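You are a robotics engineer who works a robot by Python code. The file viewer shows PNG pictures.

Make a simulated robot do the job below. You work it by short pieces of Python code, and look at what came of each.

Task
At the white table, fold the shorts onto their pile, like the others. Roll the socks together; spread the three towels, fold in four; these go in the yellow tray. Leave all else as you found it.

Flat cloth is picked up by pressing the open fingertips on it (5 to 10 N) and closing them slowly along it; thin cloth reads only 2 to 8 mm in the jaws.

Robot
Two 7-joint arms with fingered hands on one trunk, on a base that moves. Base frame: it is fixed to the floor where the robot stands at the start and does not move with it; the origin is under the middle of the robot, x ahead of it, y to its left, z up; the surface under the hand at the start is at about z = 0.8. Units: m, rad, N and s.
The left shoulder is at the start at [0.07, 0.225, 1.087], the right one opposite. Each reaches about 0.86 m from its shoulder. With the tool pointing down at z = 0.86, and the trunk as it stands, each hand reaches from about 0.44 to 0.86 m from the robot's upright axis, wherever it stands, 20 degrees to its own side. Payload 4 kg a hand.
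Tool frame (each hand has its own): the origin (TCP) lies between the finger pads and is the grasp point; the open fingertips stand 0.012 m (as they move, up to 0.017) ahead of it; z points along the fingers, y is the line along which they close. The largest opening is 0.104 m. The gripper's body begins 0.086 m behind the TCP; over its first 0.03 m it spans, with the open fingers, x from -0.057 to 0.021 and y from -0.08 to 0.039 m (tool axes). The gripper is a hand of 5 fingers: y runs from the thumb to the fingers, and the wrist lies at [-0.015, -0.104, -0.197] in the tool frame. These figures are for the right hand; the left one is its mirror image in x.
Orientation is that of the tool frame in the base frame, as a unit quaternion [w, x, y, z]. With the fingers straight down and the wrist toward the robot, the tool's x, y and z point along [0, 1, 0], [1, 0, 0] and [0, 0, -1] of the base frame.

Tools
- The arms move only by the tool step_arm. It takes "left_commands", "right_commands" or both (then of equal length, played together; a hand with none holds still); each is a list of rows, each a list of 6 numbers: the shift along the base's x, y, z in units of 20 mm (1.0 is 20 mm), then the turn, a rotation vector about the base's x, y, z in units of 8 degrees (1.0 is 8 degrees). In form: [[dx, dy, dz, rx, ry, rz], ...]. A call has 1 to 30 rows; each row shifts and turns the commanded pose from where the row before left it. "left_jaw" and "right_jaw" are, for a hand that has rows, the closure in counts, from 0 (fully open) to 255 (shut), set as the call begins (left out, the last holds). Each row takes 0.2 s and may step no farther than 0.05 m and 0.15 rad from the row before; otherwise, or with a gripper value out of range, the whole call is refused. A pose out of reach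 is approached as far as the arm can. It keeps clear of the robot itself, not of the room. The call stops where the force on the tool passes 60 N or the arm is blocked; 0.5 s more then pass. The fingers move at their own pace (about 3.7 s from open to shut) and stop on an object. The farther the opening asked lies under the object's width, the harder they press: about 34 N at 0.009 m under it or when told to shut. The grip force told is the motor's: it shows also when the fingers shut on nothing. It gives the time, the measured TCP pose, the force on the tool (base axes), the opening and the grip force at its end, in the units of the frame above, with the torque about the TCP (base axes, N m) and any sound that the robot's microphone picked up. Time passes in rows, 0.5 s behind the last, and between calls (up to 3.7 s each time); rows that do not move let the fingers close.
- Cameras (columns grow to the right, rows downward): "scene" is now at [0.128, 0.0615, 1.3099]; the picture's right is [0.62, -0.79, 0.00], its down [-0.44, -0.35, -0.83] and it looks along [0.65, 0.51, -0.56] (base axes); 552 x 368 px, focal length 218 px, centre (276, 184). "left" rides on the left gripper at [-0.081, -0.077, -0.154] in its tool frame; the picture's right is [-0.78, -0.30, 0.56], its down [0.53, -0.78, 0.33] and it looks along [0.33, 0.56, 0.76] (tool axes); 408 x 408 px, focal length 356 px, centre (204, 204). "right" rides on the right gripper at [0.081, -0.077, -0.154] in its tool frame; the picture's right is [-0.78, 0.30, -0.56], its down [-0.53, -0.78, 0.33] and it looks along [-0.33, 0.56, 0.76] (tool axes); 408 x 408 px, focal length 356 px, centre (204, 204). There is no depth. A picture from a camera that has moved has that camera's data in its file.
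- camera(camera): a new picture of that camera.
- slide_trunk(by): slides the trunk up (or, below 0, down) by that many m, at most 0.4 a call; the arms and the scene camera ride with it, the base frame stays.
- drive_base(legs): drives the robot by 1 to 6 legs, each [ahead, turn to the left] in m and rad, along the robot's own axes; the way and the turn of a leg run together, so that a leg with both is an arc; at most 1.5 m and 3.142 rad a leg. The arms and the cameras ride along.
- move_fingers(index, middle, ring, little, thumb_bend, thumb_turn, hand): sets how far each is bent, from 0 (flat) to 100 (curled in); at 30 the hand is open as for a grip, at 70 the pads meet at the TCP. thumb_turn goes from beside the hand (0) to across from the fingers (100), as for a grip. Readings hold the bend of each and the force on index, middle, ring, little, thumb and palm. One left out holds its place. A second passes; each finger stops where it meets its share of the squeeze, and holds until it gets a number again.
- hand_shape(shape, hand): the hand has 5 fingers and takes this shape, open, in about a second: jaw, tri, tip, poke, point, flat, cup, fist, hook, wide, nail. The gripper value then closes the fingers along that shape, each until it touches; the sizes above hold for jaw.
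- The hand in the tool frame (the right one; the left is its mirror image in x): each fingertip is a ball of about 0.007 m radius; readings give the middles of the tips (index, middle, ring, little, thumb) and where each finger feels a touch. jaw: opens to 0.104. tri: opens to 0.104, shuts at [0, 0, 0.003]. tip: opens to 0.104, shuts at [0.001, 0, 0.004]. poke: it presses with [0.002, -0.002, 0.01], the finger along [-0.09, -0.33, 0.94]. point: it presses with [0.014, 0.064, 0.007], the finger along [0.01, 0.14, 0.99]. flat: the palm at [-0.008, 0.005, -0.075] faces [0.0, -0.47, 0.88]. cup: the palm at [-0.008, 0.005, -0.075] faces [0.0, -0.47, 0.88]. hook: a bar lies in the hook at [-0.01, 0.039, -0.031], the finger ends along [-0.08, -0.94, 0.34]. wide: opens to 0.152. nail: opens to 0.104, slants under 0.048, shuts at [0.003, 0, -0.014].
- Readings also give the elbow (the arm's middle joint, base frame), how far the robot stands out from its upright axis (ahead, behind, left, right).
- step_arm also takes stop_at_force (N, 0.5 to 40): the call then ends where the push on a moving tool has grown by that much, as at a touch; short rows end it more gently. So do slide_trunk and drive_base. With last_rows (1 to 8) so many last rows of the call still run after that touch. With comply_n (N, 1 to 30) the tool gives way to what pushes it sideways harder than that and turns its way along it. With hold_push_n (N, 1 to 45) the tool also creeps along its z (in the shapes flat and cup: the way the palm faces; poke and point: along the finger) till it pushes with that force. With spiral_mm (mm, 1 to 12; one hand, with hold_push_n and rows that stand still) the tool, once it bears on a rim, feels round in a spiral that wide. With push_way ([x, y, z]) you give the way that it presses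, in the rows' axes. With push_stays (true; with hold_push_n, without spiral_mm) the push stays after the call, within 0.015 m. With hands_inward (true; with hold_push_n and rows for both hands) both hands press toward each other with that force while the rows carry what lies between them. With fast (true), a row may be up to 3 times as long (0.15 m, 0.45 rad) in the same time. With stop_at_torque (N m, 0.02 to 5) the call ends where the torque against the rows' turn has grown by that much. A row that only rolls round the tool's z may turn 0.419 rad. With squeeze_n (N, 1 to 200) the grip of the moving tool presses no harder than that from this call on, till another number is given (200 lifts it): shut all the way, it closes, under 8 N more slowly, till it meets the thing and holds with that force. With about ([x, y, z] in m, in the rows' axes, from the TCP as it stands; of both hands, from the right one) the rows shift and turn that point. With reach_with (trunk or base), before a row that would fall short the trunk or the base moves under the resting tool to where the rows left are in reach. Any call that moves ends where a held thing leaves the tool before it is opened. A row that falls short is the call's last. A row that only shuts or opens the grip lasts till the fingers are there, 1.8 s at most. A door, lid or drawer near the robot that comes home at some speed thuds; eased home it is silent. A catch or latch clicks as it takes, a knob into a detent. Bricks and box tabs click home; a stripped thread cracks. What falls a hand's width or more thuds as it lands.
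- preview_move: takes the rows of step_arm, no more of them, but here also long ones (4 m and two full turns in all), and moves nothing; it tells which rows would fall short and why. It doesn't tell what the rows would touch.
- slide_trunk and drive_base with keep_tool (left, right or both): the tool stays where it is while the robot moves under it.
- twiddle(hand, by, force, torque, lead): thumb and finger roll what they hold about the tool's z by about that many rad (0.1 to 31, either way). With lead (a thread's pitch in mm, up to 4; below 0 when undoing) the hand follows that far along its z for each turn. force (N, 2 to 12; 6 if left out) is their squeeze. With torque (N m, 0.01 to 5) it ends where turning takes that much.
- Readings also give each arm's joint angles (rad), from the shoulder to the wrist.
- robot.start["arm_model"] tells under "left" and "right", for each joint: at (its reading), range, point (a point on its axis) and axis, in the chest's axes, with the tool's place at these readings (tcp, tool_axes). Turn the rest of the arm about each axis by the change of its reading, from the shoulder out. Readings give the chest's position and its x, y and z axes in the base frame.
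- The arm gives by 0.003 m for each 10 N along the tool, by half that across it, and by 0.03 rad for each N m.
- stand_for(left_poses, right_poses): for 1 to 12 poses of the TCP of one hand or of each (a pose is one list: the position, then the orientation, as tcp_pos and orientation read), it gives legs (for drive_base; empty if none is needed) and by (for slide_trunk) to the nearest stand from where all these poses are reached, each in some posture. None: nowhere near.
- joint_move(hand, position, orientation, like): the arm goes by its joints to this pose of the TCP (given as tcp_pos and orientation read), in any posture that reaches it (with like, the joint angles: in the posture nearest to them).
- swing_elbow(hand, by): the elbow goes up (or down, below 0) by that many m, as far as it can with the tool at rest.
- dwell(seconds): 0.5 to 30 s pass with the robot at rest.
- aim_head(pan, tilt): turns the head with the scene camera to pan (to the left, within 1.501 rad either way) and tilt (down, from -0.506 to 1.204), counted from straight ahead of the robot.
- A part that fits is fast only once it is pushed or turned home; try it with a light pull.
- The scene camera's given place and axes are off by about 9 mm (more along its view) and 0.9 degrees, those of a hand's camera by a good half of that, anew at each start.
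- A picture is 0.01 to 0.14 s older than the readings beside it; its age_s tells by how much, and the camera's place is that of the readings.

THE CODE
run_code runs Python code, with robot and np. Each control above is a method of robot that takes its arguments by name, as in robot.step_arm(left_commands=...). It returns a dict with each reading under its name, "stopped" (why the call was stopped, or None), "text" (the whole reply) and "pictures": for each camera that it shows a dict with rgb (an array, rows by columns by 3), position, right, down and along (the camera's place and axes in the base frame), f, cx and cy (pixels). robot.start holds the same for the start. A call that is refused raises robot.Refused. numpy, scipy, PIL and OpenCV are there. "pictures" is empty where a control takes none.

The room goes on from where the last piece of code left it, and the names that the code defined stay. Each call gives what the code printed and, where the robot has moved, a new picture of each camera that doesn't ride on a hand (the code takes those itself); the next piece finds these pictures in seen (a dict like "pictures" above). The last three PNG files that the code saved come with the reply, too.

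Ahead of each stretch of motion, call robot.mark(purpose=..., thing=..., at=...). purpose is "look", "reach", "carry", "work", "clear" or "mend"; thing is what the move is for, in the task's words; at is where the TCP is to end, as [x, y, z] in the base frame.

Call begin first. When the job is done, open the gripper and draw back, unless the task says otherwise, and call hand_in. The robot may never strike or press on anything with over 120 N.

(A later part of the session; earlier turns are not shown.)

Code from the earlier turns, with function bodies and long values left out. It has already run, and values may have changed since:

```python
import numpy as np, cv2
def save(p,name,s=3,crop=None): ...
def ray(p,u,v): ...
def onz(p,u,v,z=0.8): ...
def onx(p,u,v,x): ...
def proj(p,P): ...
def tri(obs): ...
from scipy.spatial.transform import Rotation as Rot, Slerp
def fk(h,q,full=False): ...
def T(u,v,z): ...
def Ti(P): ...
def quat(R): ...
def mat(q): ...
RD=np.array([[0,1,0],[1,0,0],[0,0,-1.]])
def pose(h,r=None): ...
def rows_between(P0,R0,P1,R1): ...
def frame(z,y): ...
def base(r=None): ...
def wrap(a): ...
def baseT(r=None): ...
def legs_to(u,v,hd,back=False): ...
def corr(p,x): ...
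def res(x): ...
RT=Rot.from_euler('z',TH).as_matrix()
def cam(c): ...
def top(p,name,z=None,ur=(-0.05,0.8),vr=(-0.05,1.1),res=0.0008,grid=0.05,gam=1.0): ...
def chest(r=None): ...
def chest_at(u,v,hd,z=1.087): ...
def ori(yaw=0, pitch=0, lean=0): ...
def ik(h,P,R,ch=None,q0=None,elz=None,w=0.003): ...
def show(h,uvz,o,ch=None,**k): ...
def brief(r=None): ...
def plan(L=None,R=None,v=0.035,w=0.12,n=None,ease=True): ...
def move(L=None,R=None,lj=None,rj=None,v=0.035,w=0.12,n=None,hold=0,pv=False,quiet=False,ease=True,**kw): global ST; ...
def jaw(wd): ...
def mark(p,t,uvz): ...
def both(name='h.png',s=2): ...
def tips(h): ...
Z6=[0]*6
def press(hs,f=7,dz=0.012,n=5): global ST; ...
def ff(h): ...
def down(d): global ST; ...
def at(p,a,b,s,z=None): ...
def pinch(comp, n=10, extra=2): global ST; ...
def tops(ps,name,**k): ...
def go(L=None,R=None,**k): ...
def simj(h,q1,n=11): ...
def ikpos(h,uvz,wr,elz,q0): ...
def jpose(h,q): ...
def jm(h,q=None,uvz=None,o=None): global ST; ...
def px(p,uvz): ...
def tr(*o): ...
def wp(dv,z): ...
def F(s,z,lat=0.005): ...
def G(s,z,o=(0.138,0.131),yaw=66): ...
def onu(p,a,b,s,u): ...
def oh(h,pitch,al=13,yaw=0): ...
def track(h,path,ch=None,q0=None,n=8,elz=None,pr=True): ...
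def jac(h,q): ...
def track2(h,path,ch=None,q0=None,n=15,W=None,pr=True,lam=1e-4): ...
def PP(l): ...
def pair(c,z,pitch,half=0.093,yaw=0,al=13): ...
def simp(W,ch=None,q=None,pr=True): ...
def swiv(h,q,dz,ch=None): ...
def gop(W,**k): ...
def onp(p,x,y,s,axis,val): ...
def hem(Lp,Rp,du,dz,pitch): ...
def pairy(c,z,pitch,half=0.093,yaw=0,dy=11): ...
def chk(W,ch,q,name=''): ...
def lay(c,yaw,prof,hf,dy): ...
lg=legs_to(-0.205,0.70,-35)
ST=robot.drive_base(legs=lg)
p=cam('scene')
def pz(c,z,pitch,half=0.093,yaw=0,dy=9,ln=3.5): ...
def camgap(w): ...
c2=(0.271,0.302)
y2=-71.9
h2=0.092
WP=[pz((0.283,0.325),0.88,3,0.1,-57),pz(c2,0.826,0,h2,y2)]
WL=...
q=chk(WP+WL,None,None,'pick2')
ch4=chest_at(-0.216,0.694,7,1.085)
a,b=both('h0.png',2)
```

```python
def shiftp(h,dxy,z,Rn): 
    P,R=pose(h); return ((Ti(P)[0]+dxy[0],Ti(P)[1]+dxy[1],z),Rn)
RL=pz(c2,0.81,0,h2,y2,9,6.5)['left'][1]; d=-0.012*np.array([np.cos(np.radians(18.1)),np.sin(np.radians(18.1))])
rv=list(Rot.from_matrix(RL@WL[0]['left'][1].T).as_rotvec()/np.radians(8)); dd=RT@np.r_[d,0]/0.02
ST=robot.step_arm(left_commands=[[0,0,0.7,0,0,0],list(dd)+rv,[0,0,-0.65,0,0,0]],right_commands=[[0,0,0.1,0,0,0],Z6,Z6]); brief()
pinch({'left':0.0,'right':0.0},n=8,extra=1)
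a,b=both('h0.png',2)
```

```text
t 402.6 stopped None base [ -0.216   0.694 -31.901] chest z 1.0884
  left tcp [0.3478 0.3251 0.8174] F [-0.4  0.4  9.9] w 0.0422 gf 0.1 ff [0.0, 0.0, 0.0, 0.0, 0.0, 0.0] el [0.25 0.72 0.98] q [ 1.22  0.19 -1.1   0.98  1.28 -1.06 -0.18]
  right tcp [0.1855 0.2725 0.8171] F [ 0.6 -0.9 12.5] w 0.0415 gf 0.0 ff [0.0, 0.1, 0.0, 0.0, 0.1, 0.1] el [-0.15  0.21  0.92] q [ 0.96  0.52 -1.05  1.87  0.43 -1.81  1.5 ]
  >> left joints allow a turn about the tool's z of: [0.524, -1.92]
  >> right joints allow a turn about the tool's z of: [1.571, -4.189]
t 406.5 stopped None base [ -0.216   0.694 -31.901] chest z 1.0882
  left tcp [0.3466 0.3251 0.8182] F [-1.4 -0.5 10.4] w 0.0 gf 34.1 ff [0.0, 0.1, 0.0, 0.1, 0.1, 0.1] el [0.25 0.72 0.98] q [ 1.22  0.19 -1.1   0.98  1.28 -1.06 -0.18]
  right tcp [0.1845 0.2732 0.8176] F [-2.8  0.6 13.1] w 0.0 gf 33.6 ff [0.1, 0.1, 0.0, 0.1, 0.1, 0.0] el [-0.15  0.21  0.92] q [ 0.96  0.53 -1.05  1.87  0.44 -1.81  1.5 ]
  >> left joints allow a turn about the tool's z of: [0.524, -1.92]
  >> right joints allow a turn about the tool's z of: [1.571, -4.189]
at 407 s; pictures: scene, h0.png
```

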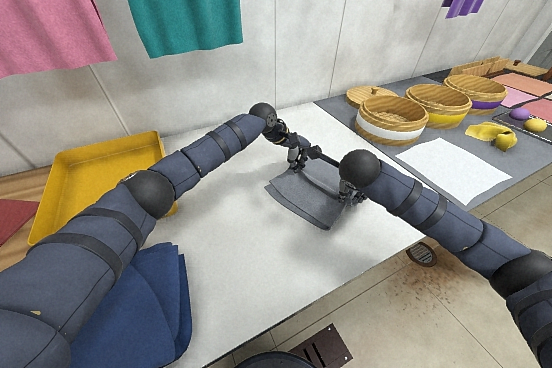

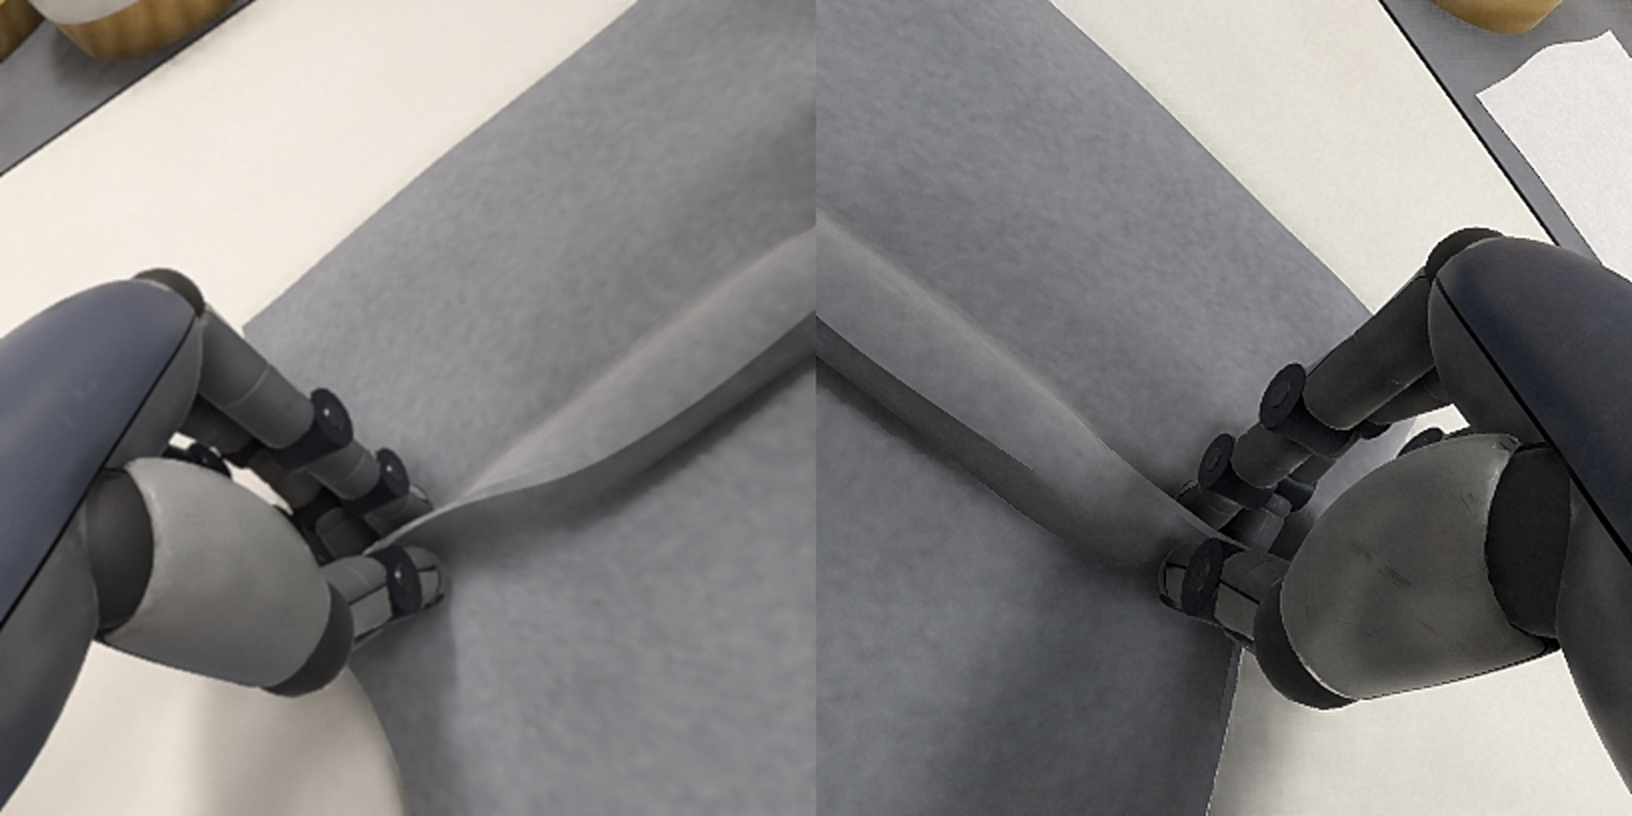

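```python
def grab():
    global REL
    PL,RL=pose('left'); PR,RR=pose('right'); C=(PL+PR)/2; d=Ti(PL)-Ti(PR); yaw=np.degrees(np.arctan2(-d[0],d[1]))
    F0=ori(yaw,0,0); REL={}
    for h,P,R in (('left',PL,RL),('right',PR,RR)):
        pr=F0.T@(P-C); pr[2]=0; REL[h]=(pr,F0.T@R)
    print('centre',Ti(C).round(3),'yaw %.1f'%yaw,'span %.3f'%np.linalg.norm(d)); return Ti(C)[:2],yaw
def rg(c,z,pitch,yaw,out=0.0):
    F1=ori(yaw,pitch,0); C=T(c[0],c[1],z)
    return {h:(tuple(Ti(C+F1@(pr*(1+out/np.linalg.norm(pr))))),F1@Rr) for h,(pr,Rr) in REL.items()}
c,yw=grab()
WL=[rg(c+[0.001,0.003],0.90,4,yw+2),rg((0.285,0.32),0.985,16,-58),rg((0.345,0.37),1.012,32,-38)]
print([round(camgap(w),3) for w in WL])
mark('work','towels',WL[-1]['left'][0])
gop(WL,v=0.024,w=0.1)
a,b=both('h.png',2); p=cam('scene'); save(p,'s.png',4,(160,40,420,240))
```

```text
centre [0.266 0.299 0.818] yaw -72.2 span 0.170
[np.float64(0.063), np.float64(0.063), np.float64(0.063)]
t 409.7 stopped None base [ -0.216   0.694 -31.901] chest z 1.0878
  left tcp [0.3981 0.4375 1.0043] F [-1.1 -1.1  1.9] w 0.0 gf 34.1 ff [0.0, 0.0, 0.0, 0.1, 0.0, 0.0] el [0.28 0.88 1.  ] q [ 1.19  0.69 -0.98  1.88  0.56 -1.07  0.83]
  right tcp [0.2927 0.3022 1.0051] F [0.9 1.4 1.2] w 0.0 gf 34.2 ff [0.1, 0.1, 0.0, 0.1, 0.0, 0.0] el [-0.1   0.19  1.01] q [ 1.28  0.48 -1.12  1.9   0.3  -1.45  1.08]
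  >> left joints allow a turn about the tool's z of: [3.491, -2.269]
  >> right joints allow a turn about the tool's z of: [0.873, -3.84]
at 411 s; pictures: scene, h.png, s.png
```

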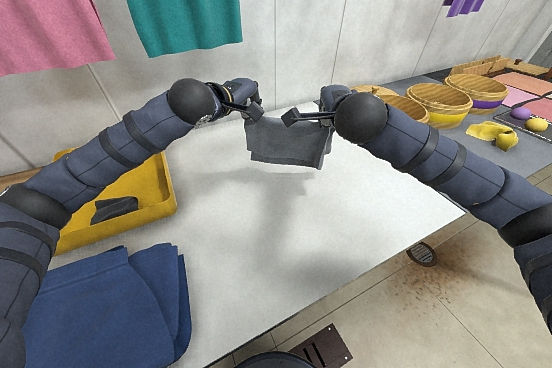

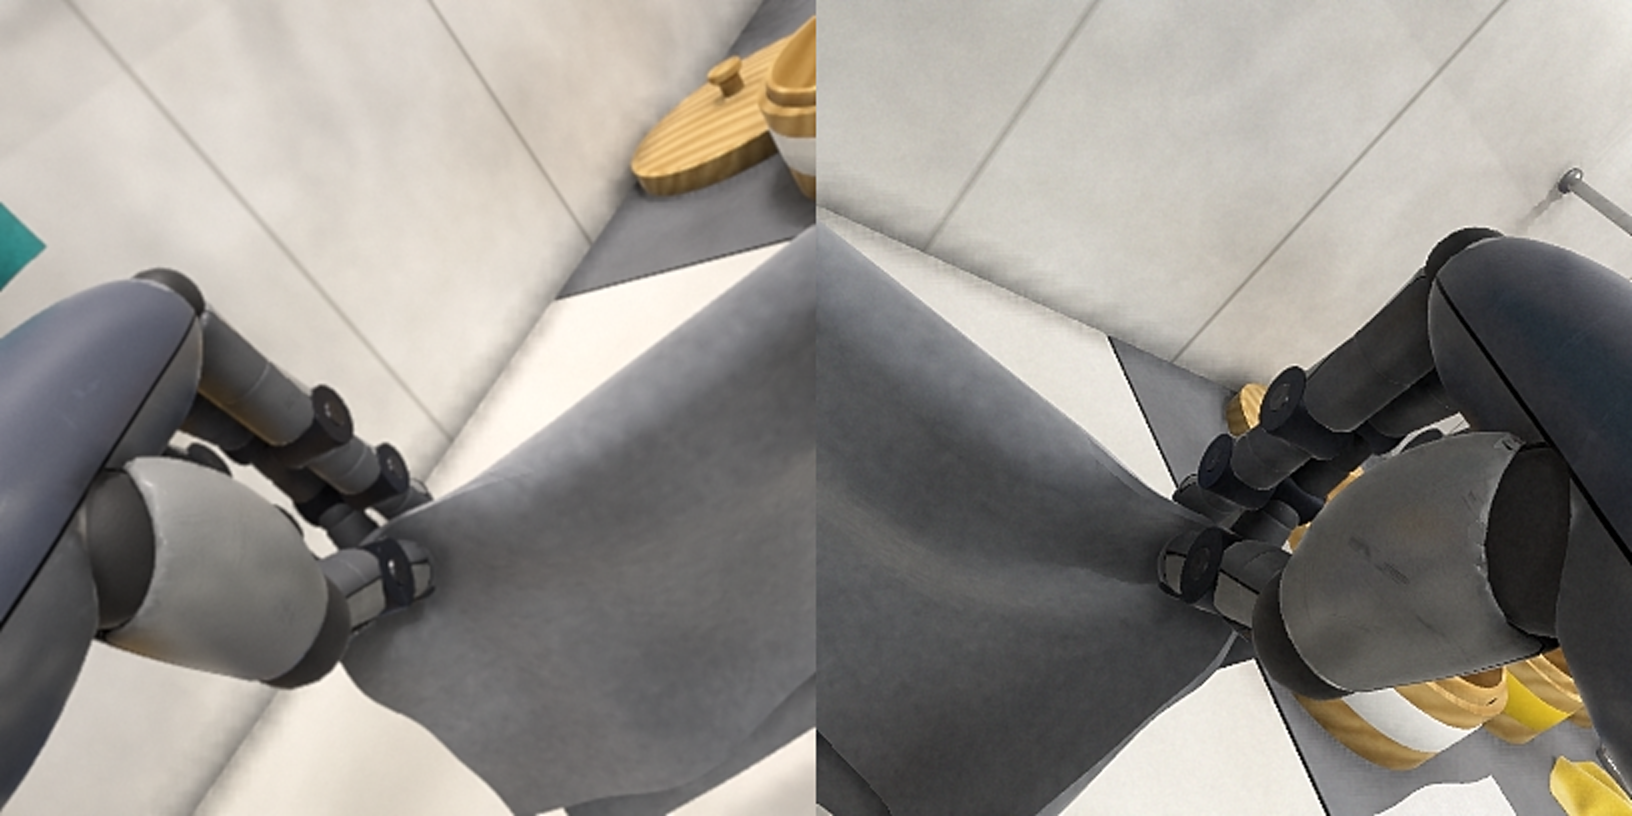

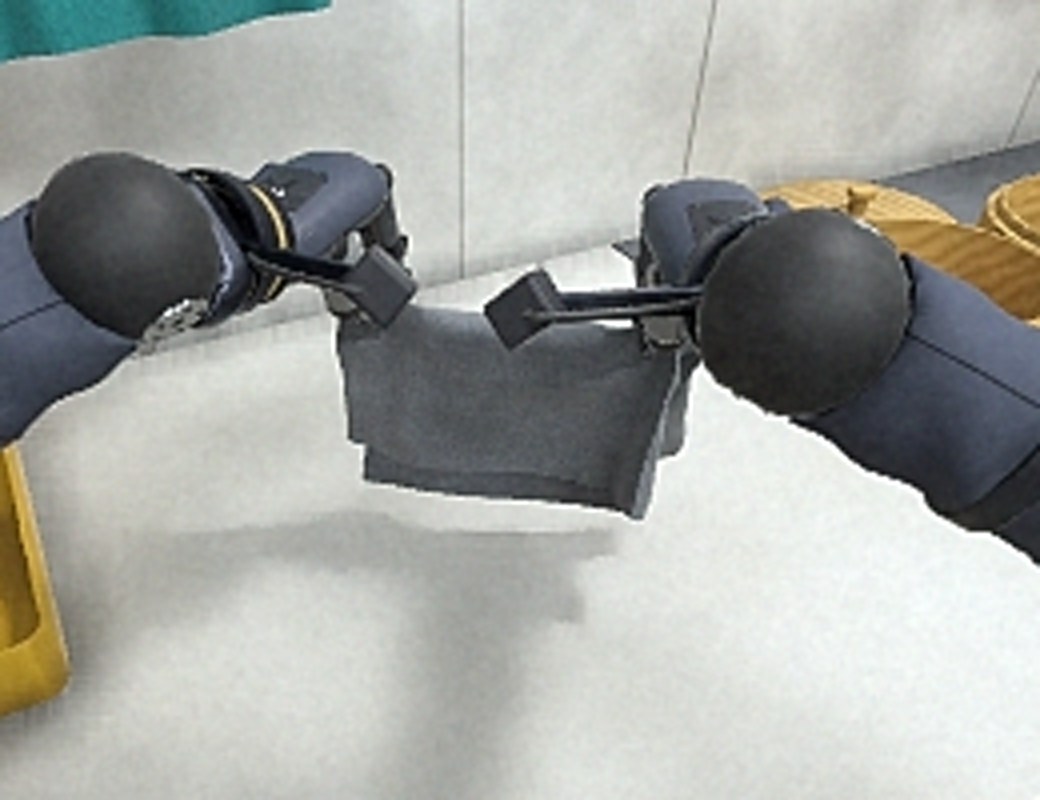

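```python
mark('carry','towels',(0.635,0.94,0.95))
ST=robot.drive_base(legs=[[0,np.radians(38.5)]]); brief()
gop([rg((0.55,0.85),1.0,40,0),rg((0.635,0.853),0.955,46,0)],v=0.025,hold=1)
a,b=both('h.png',2); p=cam('scene'); save(p,'s.png',4,(170,20,430,220))
```

```text
t 413.8 stopped None base [-0.217  0.693  5.685] chest z 1.0877
  left tcp [0.4264 0.8684 1.0045] F [-1.6 -0.9  0.9] w 0.0 gf 33.9 ff [0.0, 0.0, 0.0, 0.0, 0.0, 0.1] el [0.06 1.14 1.  ] q [ 1.19  0.69 -0.98  1.88  0.55 -1.08  0.83]
  right tcp [0.4267 0.6972 1.0055] F [-1.4 -0.9  2. ] w 0.0 gf 33.6 ff [0.1, 0.0, 0.0, 0.0, 0.1, 0.1] el [0.18 0.37 1.01] q [ 1.28  0.48 -1.12  1.9   0.3  -1.45  1.08]
t 417.1 stopped None base [-0.217  0.693  5.685] chest z 1.0879
  left tcp [0.6345 0.9386 0.9552] F [-1.3 -0.9  2.2] w 0.0 gf 34.3 ff [0.0, 0.0, 0.0, 0.0, 0.0, 0.0] el [0.12 1.06 1.  ] q [ 1.28  0.37 -1.1   0.82  0.7  -0.22  0.4 ]
  right tcp [0.6352 0.7682 0.9555] F [-0.6  2.   0.6] w 0.0 gf 34.0 ff [0.0, 0.0, 0.1, 0.1, 0.0, 0.0] el [0.2  0.52 1.  ] q [ 1.3   0.03 -1.18  0.79 -0.14 -0.66  1.21]
  >> left joints allow a turn about the tool's z of: [0.0, -1.571]
  >> right joints allow a turn about the tool's z of: [0.698, -0.524]
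at 418 s; pictures: scene, h.png, s.png
```

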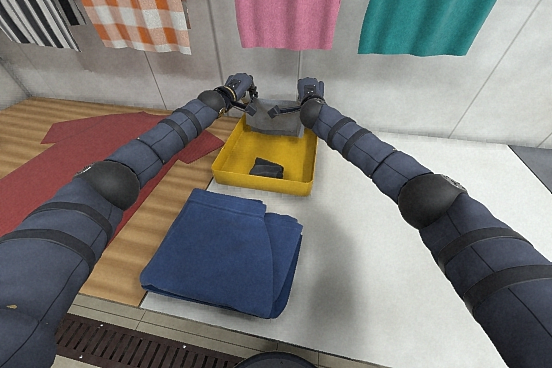

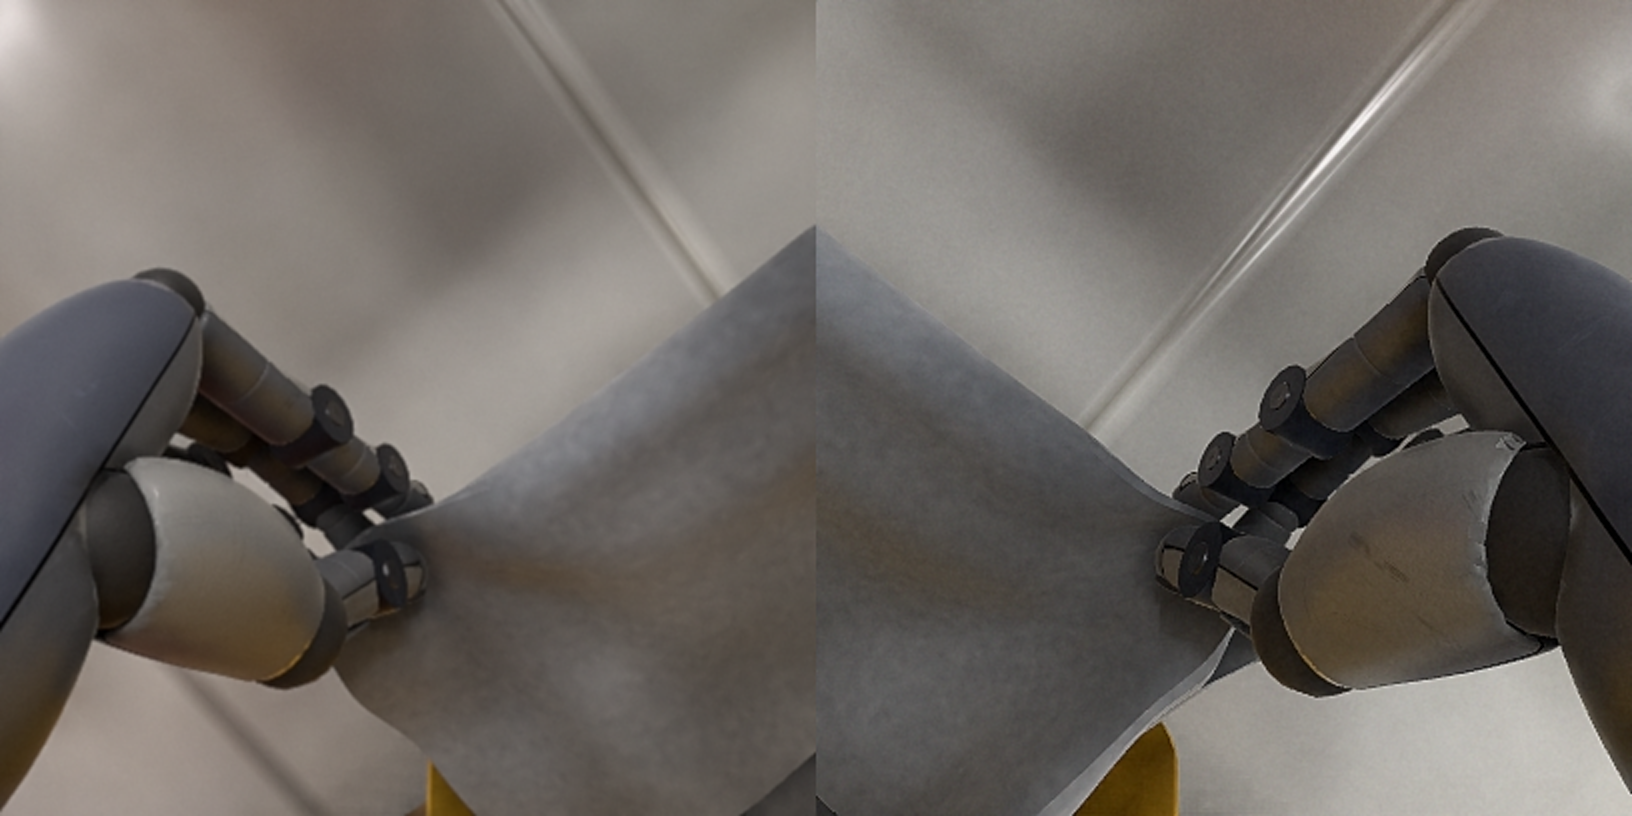

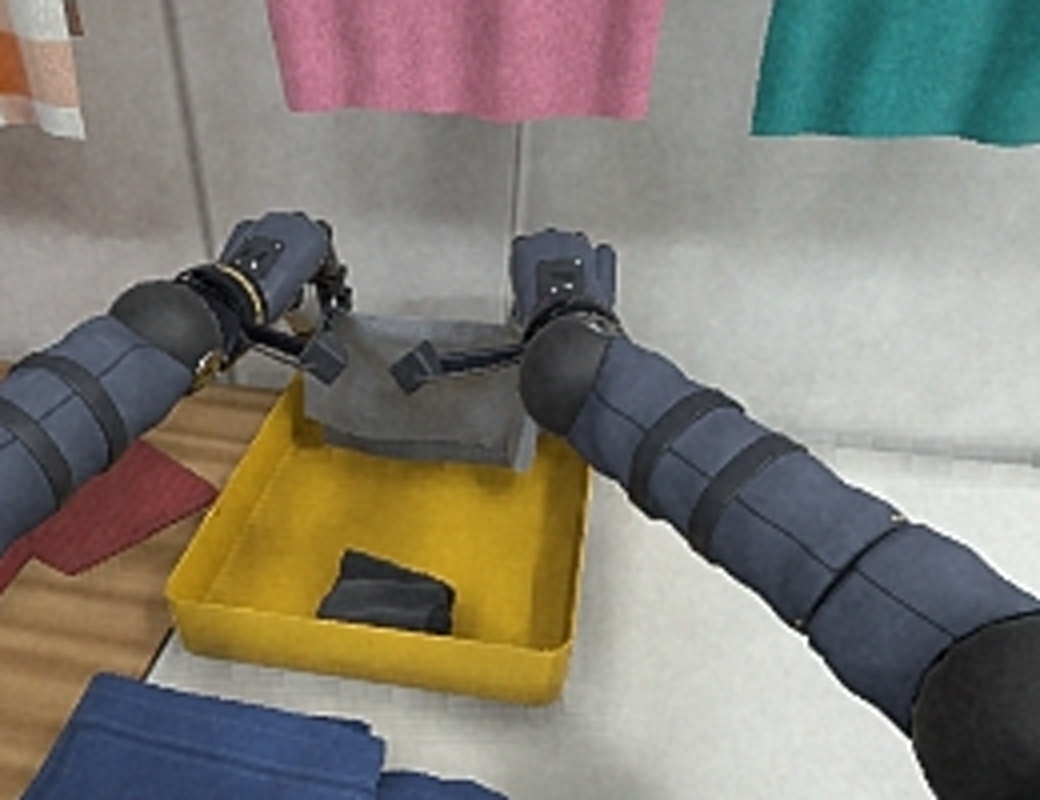

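```python
print(tips('left').round(3),tips('right').round(3))
for x,y in [(303,412),(325,443),(520,470),(533,462)]: print(onp(p,680+x,80+y,4,0,0.635))
for x,y in [(168,595),(572,648),(592,470),(300,378)]: print(at(p,680+x,80+y,4,z=0.858))
```

```text
[[0.64  0.93  0.955]
 [0.645 0.948 0.955]
 [0.639 0.966 0.954]
 [0.635 0.982 0.965]
 [0.628 0.942 0.945]] [[0.641 0.776 0.956]
 [0.641 0.757 0.956]
 [0.64  0.74  0.956]
 [0.635 0.726 0.968]
 [0.629 0.772 0.945]]
[0.635 0.978 0.85 ]
[0.635 0.959 0.819]
[0.635 0.767 0.813]
[0.635 0.756 0.823]
[0.357 0.996 0.858]
[0.36  0.703 0.858]
[0.579 0.702 0.858]
[0.684 0.995 0.858]
at 418 s; pictures: none, as the robot has not moved
```

```python
mark('carry','towels',(0.505,0.935,0.845))
gop([rg((0.622,0.851),0.941,46,0),rg((0.585,0.85),0.912,45,0),rg((0.535,0.85),0.868,43,0),rg((0.503,0.85),0.844,42,0)],v=0.016)
a,b=both('h.png',2); p=cam('scene'); save(p,'s.png',4,(170,40,430,240))
```

```text
t 420.7 stopped None base [-0.216  0.693  5.685] chest z 1.0879
  left tcp [0.5035 0.9351 0.8442] F [ 0.9 -1.4  2. ] w 0.0 gf 34.3 ff [0.1, 0.0, 0.0, 0.1, 0.1, 0.0] el [0.02 1.1  0.88] q [ 0.71  0.55 -0.71  1.47  0.21 -0.44  0.6 ]
  right tcp [0.5026 0.7653 0.844 ] F [0.8 1.4 4.1] w 0.0 gf 33.9 ff [0.1, 0.0, 0.0, 0.0, 0.0, 0.2] el [0.16 0.44 0.92] q [ 1.    0.25 -1.26  1.41 -0.31 -1.02  1.33]
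  >> left joints allow a turn about the tool's z of: [0.524, -1.571]
  >> right joints allow a turn about the tool's z of: [1.396, -1.396]
at 421 s; pictures: scene, h.png, s.png
```

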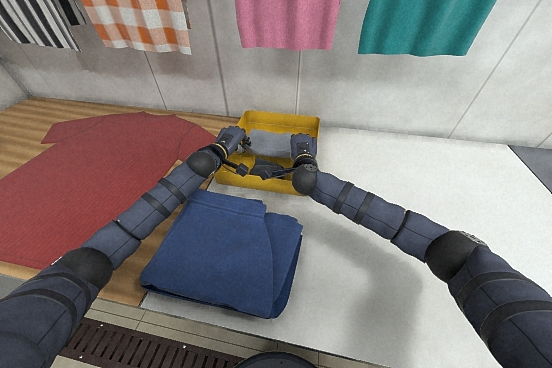

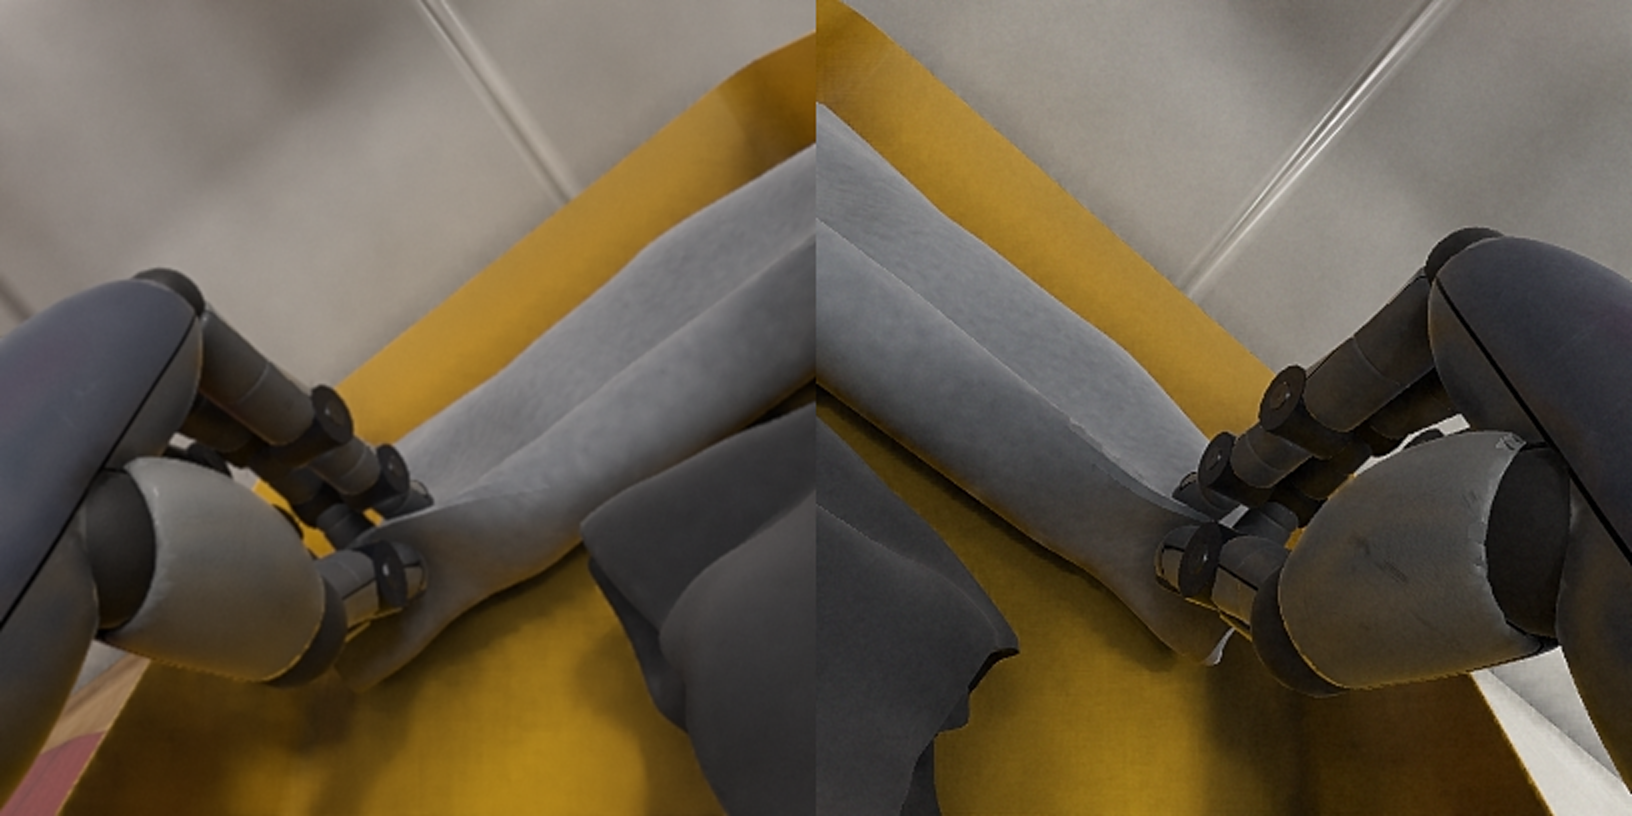

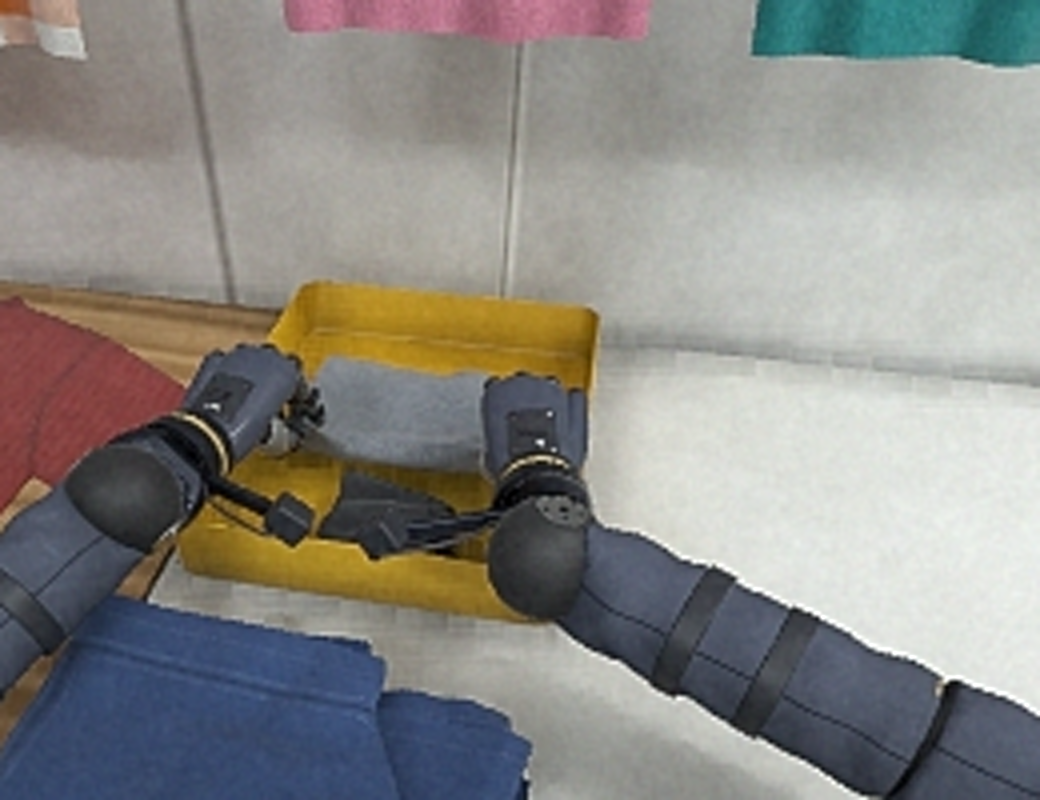

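```python
mark('clear','towels',(0.43,0.94,0.96))
gop([rg((0.501,0.85),0.848,41,0)],lj=jaw(0.028),rj=jaw(0.028),n=4,quiet=True)
gop([rg((0.478,0.85),0.867,39,0),rg((0.462,0.85),0.91,33,0,0.003),rg((0.44,0.845),0.965,24,0,0.012)],v=0.025)
a,b=both('h.png',2); p=cam('scene'); save(p,'s.png',4,(170,40,430,240)); tops([p,a,b],'t.png',z=0.825,ur=(0.33,0.74),vr=(0.67,1.03),res=0.0007,gam=1.0)
```

```text
t 424.5 stopped None base [-0.217  0.693  5.685] chest z 1.0883
  left tcp [0.4399 0.9419 0.965 ] F [-0.6 -1.   0.9] w 0.0298 gf 0.0 ff [0.0, 0.0, 0.0, 0.0, 0.1, 0.1] el [0.04 1.15 0.97] q [ 1.05  0.72 -0.78  1.73  0.75 -1.06  0.52]
  right tcp [0.4406 0.7464 0.9643] F [-0.4  1.4  4.2] w 0.0288 gf 0.1 ff [0.0, 0.0, 0.0, 0.1, 0.1, 0.1] el [0.19 0.43 0.98] q [ 1.21  0.3  -1.07  1.7   0.31 -1.45  1.01]
  >> left joints allow a turn about the tool's z of: [2.967, -2.793]
  >> right joints allow a turn about the tool's z of: [1.047, -2.793]
at 425 s; pictures: scene, h.png, s.png, t.png
```

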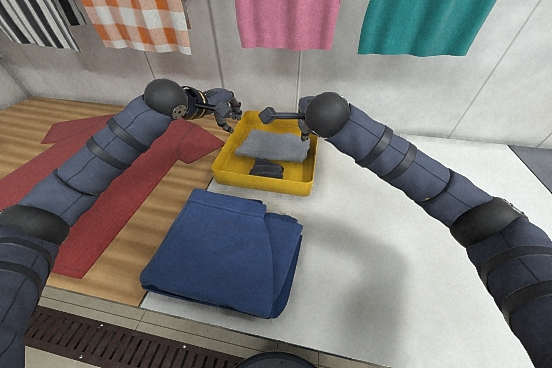

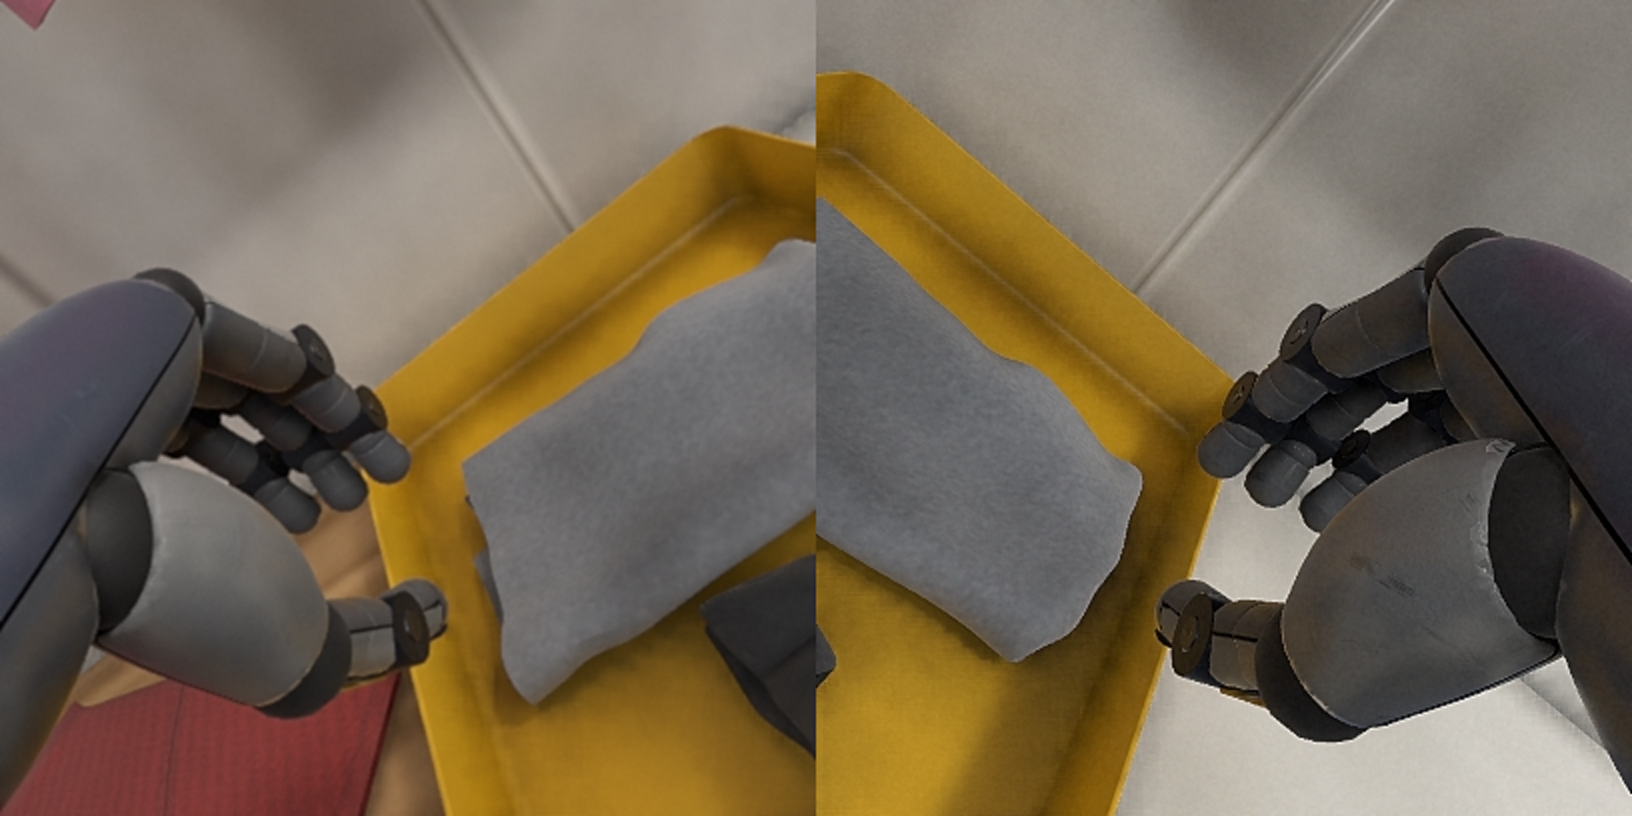

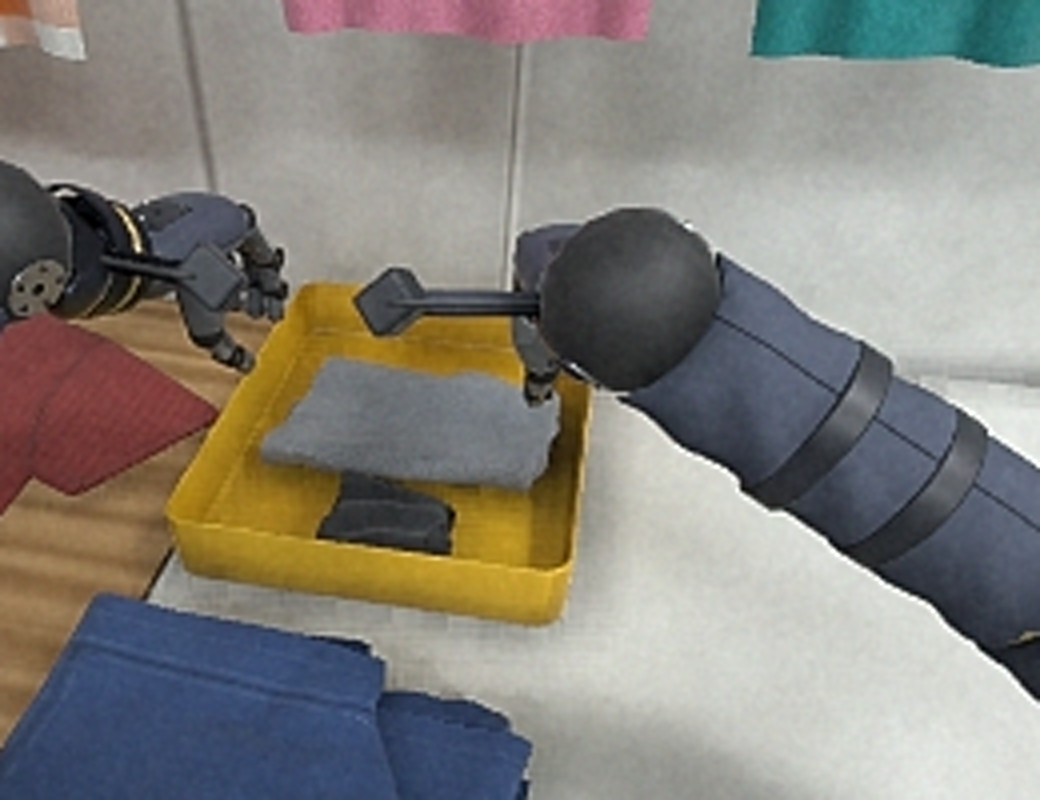

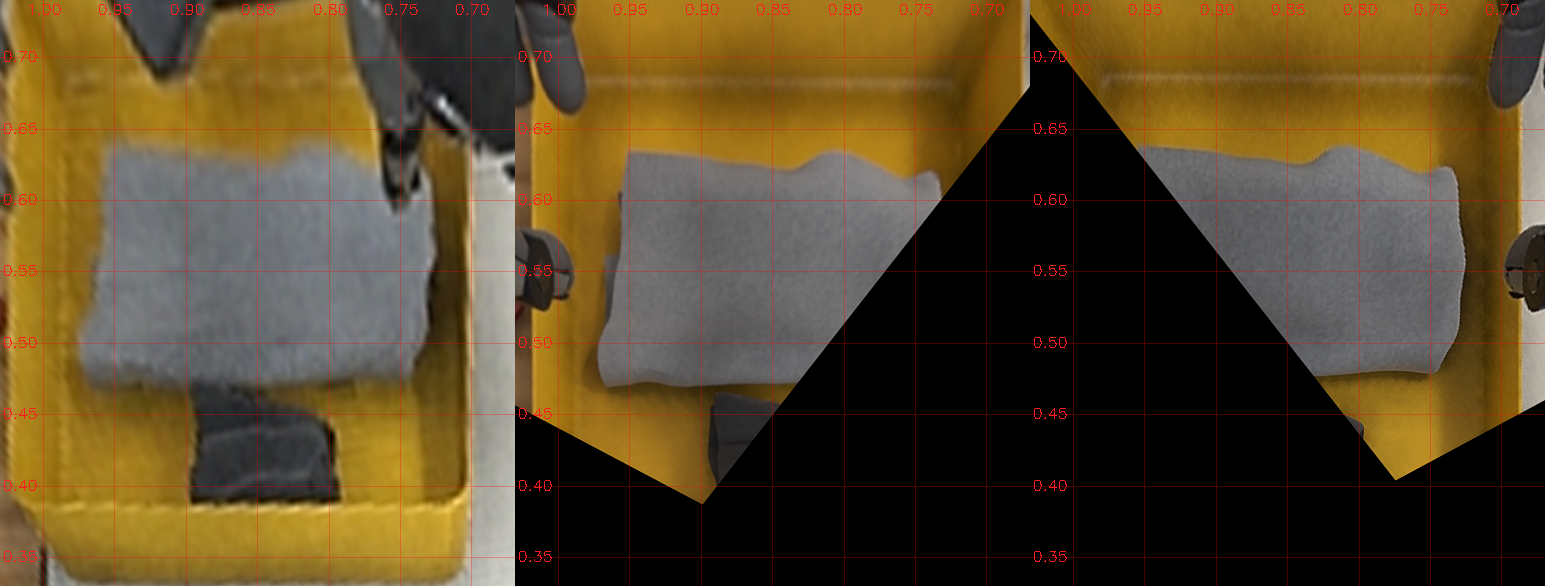

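```python
print('far-left',tr((p,680+328,160+359,4),(a,463,466,2)),'near-left',tr((p,680+262,160+458,4),(a,535,703,2)))
print('far-right',tr((a,790,240,2),(b,1135-816,467,2)),'bump',tr((a,665,310,2),(b,1030-816,365,2)),'near-right',tr((p,680+525,160+489,4),(b,1015-816,661,2)))
save(p,'s.png',5,(225,0,505,80)); p_tray=p
```

```text
far-left (array([0.608, 0.946, 0.842]), np.float64(0.0)) near-left (array([0.463, 0.963, 0.834]), np.float64(0.3))
far-right (array([0.597, 0.745, 0.842]), np.float64(1.6)) bump (array([0.583, 0.816, 0.863]), np.float64(0.7)) near-right (array([0.484, 0.745, 0.82 ]), np.float64(0.8))
at 425 s; pictures: s.png
```

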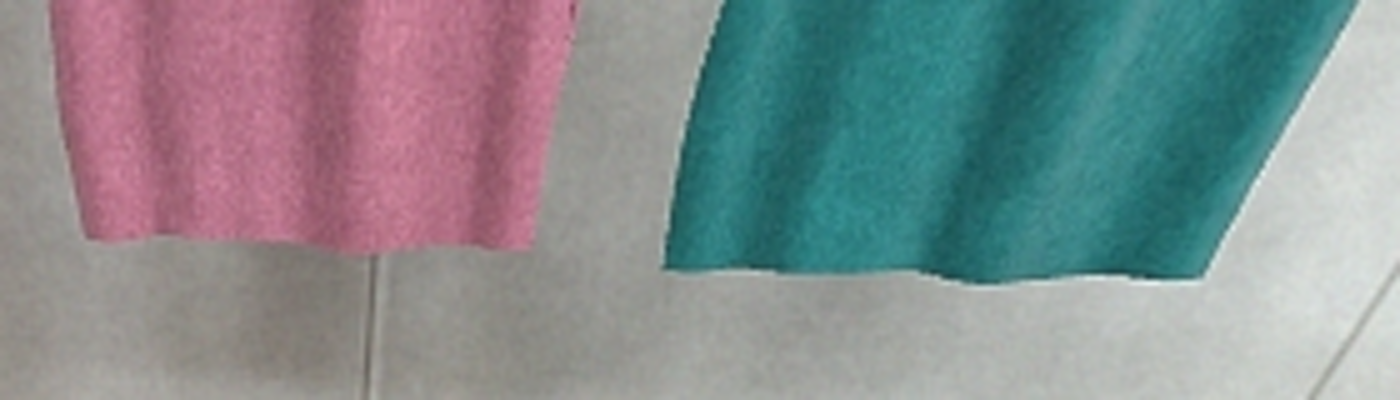

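```python
for x,y in [(86,238),(130,242),(170,234),(350,255),(470,244),(532,249)]: print('pink',onp(p,1125+x,y,5,0,0.58),onp(p,1125+x,y,5,2,1.13))
for x,y in [(665,269),(740,268),(800,273),(990,285),(1110,276),(1160,281),(1204,278)]: print('teal',onp(p,1125+x,y,5,0,0.58),onp(p,1125+x,y,5,2,1.125))
qR=np.array([0.96,0.53,-1.05,1.87,0.44,-1.81,1.5]); qL=np.array([1.22,0.19,-1.1,0.98,1.28,-1.06,-0.18])
for C in [(0.28,0.45),(0.33,0.45),(0.28,0.36)]:
  for phi in (5,):
    for th in (-25,-45):
      ch=chest_at(-0.21,0.70,th,1.087); w=pz(C,0.815,0,0.088,phi-90)
      for elz in (0.95,1.05,1.15):
        q,e,el,wr=ik('right',T(*w['right'][0]),w['right'][1],ch,q0=qR,elz=elz)
        print(C,phi,th,'R',q.round(2),'%.3f'%e,el.round(2))
```

```text
pink [0.58  0.944 1.116] [0.526 0.926 1.13 ]
pink [0.58  0.919 1.115] [0.523 0.902 1.13 ]
pink [0.58  0.897 1.12 ] [0.541 0.886 1.13 ]
pink [0.58  0.799 1.115] [0.523 0.792 1.13 ]
pink [0.58  0.737 1.123] [0.553 0.736 1.13 ]
pink [0.58  0.705 1.123] [0.551 0.706 1.13 ]
teal [0.58  0.637 1.117] [0.55  0.641 1.125]
teal [0.58  0.601 1.12 ] [0.559 0.605 1.125]
teal [0.58  0.572 1.119] [0.556 0.578 1.125]
teal [0.58  0.483 1.118] [0.554 0.493 1.125]
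teal [0.58  0.432 1.125] [0.58  0.432 1.125]
teal [0.58  0.41  1.124] [0.577 0.412 1.125]
teal [0.58  0.392 1.126] [0.586 0.389 1.125]
(0.28, 0.45) 5 -25 R [ 1.42  0.32 -1.65  1.93  0.94 -1.99  2.46] 0.000 [0.01 0.26 1.04]
(0.28, 0.45) 5 -25 R [ 1.45  0.31 -1.69  1.93  0.98 -1.96  2.48] 0.000 [0.01 0.26 1.05]
(0.28, 0.45) 5 -25 R [ 1.78  0.22 -2.03  1.93  1.24 -1.64  2.64] 0.000 [0.03 0.28 1.15]
(0.28, 0.45) 5 -45 R [ 1.26 -0.09 -1.52  1.63  0.68 -1.99  2.1 ] 0.000 [-0.07  0.31  0.99]
(0.28, 0.45) 5 -45 R [ 1.46 -0.1  -1.7   1.63  0.92 -1.84  2.25] 0.000 [-0.05  0.3   1.05]
(0.28, 0.45) 5 -45 R [ 1.78 -0.19 -1.99  1.63  1.25 -1.53  2.42] 0.000 [-0.04  0.32  1.15]
(0.33, 0.45) 5 -25 R [ 1.34  0.24 -1.55  1.73  0.83 -1.99  2.28] 0.000 [0.02 0.28 1.01]
(0.33, 0.45) 5 -25 R [ 1.45  0.24 -1.67  1.73  0.95 -1.9   2.36] 0.000 [0.03 0.28 1.05]
(0.33, 0.45) 5 -25 R [ 1.78  0.15 -2.04  1.73  1.26 -1.58  2.52] 0.000 [0.04 0.3  1.15]
(0.33, 0.45) 5 -45 R [ 1.11 -0.22 -1.32  1.38  0.39 -1.98  1.83] 0.000 [-0.05  0.35  0.95]
(0.33, 0.45) 5 -45 R [ 1.45 -0.2  -1.69  1.38  0.9  -1.76  2.13] 0.000 [-0.04  0.33  1.05]
(0.33, 0.45) 5 -45 R [ 1.78 -0.3  -2.04  1.38  1.32 -1.44  2.29] 0.000 [-0.02  0.36  1.14]
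(0.28, 0.36) 5 -25 R [ 1.24  0.55 -1.43  1.96  0.72 -1.99  2.14] 0.000 [-0.06  0.21  0.99]
(0.28, 0.36) 5 -25 R [ 1.44  0.55 -1.66  1.96  0.88 -1.86  2.28] 0.000 [-0.05  0.2   1.05]
(0.28, 0.36) 5 -25 R [ 1.8   0.46 -2.08  1.96  1.12 -1.56  2.47] 0.000 [-0.03  0.22  1.15]
(0.28, 0.36) 5 -45 R [ 1.12  0.07 -1.31  1.63  0.46 -1.95  1.8 ] 0.000 [-0.11  0.28  0.95]
(0.28, 0.36) 5 -45 R [ 1.46  0.1  -1.68  1.63  0.86 -1.73  2.09] 0.000 [-0.1   0.25  1.05]
(0.28, 0.36) 5 -45 R [ 1.77  0.   -2.03  1.63  1.18 -1.43  2.27] 0.000 [-0.08  0.27  1.15]
at 425 s; pictures: none, as the robot has not moved
```

```python
ch5=chest_at(-0.19,0.38,5,1.087)
Lp=(0.578,0.609,1.119); Rp=(0.58,0.42,1.125)
WH=[hem(Lp,Rp,-0.11,-0.08,68),hem(Lp,Rp,-0.05,-0.025,95),hem(Lp,Rp,0.006,0.018,110),hem(Lp,Rp,0.004,0.066,110)]
for dl,dr in [(0,0),(0.1,0.05),(0.13,0.1)]:
    q={'left':swiv('left',ST['left_joint angles'],dl) if dl else ST['left_joint angles'],'right':swiv('right',ST['right_joint angles'],dr) if dr else ST['right_joint angles']}
    chk(WH[:3],ch5,q,str((dl,dr)))
```

```text
-- (0, 0)
left [0.47 0.61 1.04] q [ 0.57  0.56 -0.41  1.9  -0.07 -0.43  0.85] err 0.000 el [0.01 0.79 0.86] wr [0.25 0.67 1.01] minel 0.86
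left [0.53 0.61 1.09] q [ 0.65  0.15 -0.13  1.45 -0.36  0.28  0.68] err 0.000 el [0.07 0.67 0.84] wr [0.35 0.67 0.97] minel 0.83
left [0.58 0.61 1.14] q [ 0.95  0.01  0.01  0.88 -0.34  0.79  0.46] err 0.000 el [0.14 0.64 0.91] wr [0.44 0.67 0.97] minel 0.83
right [0.47 0.42 1.04] q [ 1.04  0.41 -1.15  1.86 -0.6  -1.13  1.45] err 0.000 el [0.18 0.07 0.94] wr [0.26 0.36 1.02] minel 0.94
right [0.53 0.42 1.1 ] q [ 1.1   0.34 -1.2   1.45 -1.29 -0.96  1.98] err 0.000 el [0.19 0.1  0.95] wr [0.35 0.36 0.98] minel 0.94
right [0.59 0.42 1.14] q [ 1.26  0.17 -1.31  0.93 -1.64 -1.07  2.46] err 0.000 el [0.22 0.15 0.99] wr [0.44 0.36 0.98] minel 0.94
-- (0.1, 0.05)
left [0.47 0.61 1.04] q [ 0.86  0.85 -0.88  1.9  -0.52 -0.55  1.64] err 0.000 el [0.02 0.86 0.95] wr [0.25 0.67 1.01] minel 0.95
left [0.53 0.61 1.09] q [ 0.83  0.53 -0.7   1.45 -1.94 -0.49  2.68] err 0.000 el [0.07 0.78 0.9 ] wr [0.35 0.67 0.97] minel 0.87
left [0.58 0.61 1.14] q [ 1.13  0.36 -0.92  0.88 -2.23 -0.91  3.07] err 0.000 el [0.14 0.74 0.96] wr [0.44 0.67 0.97] minel 0.87
right [0.47 0.42 1.04] q [ 1.24  0.46 -1.4   1.86 -0.53 -1.24  1.64] err 0.000 el [0.2  0.06 0.99] wr [0.26 0.36 1.02] minel 0.99
right [0.53 0.42 1.1 ] q [ 1.27  0.38 -1.46  1.45 -1.14 -1.12  2.05] err 0.000 el [0.21 0.09 1.  ] wr [0.35 0.36 0.98] minel 0.99
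right [0.59 0.42 1.14] q [ 1.36  0.19 -1.53  0.93 -1.44 -1.18  2.46] err 0.000 el [0.22 0.15 1.02] wr [0.44 0.36 0.98] minel 0.99
-- (0.13, 0.1)
left [0.47 0.61 1.04] q [ 1.01  0.91 -1.09  1.9  -0.6  -0.62  1.83] err 0.000 el [0.03 0.88 0.98] wr [0.25 0.67 1.01] minel 0.98
left [0.53 0.61 1.09] q [ 0.97  0.64 -0.97  1.45 -1.69 -0.65  2.61] err 0.000 el [0.08 0.81 0.94] wr [0.35 0.67 0.97] minel 0.94
left [0.58 0.61 1.14] q [ 1.2   0.4  -1.12  0.88 -2.03 -0.98  3.02] err 0.000 el [0.14 0.75 0.98] wr [0.44 0.67 0.97] minel 0.94
right [0.47 0.42 1.04] q [ 1.43  0.48 -1.62  1.86 -0.45 -1.33  1.8 ] err 0.000 el [0.21 0.06 1.04] wr [0.26 0.36 1.02] minel 1.04
right [0.53 0.42 1.1 ] q [ 1.43  0.37 -1.7   1.45 -1.   -1.26  2.13] err 0.000 el [0.22 0.09 1.04] wr [0.35 0.36 0.98] minel 1.04
right [0.59 0.42 1.14] q [ 1.46  0.18 -1.75  0.93 -1.26 -1.28  2.48] err 0.000 el [0.23 0.15 1.05] wr [0.44 0.36 0.98] minel 1.04
at 425 s; pictures: none, as the robot has not moved
```

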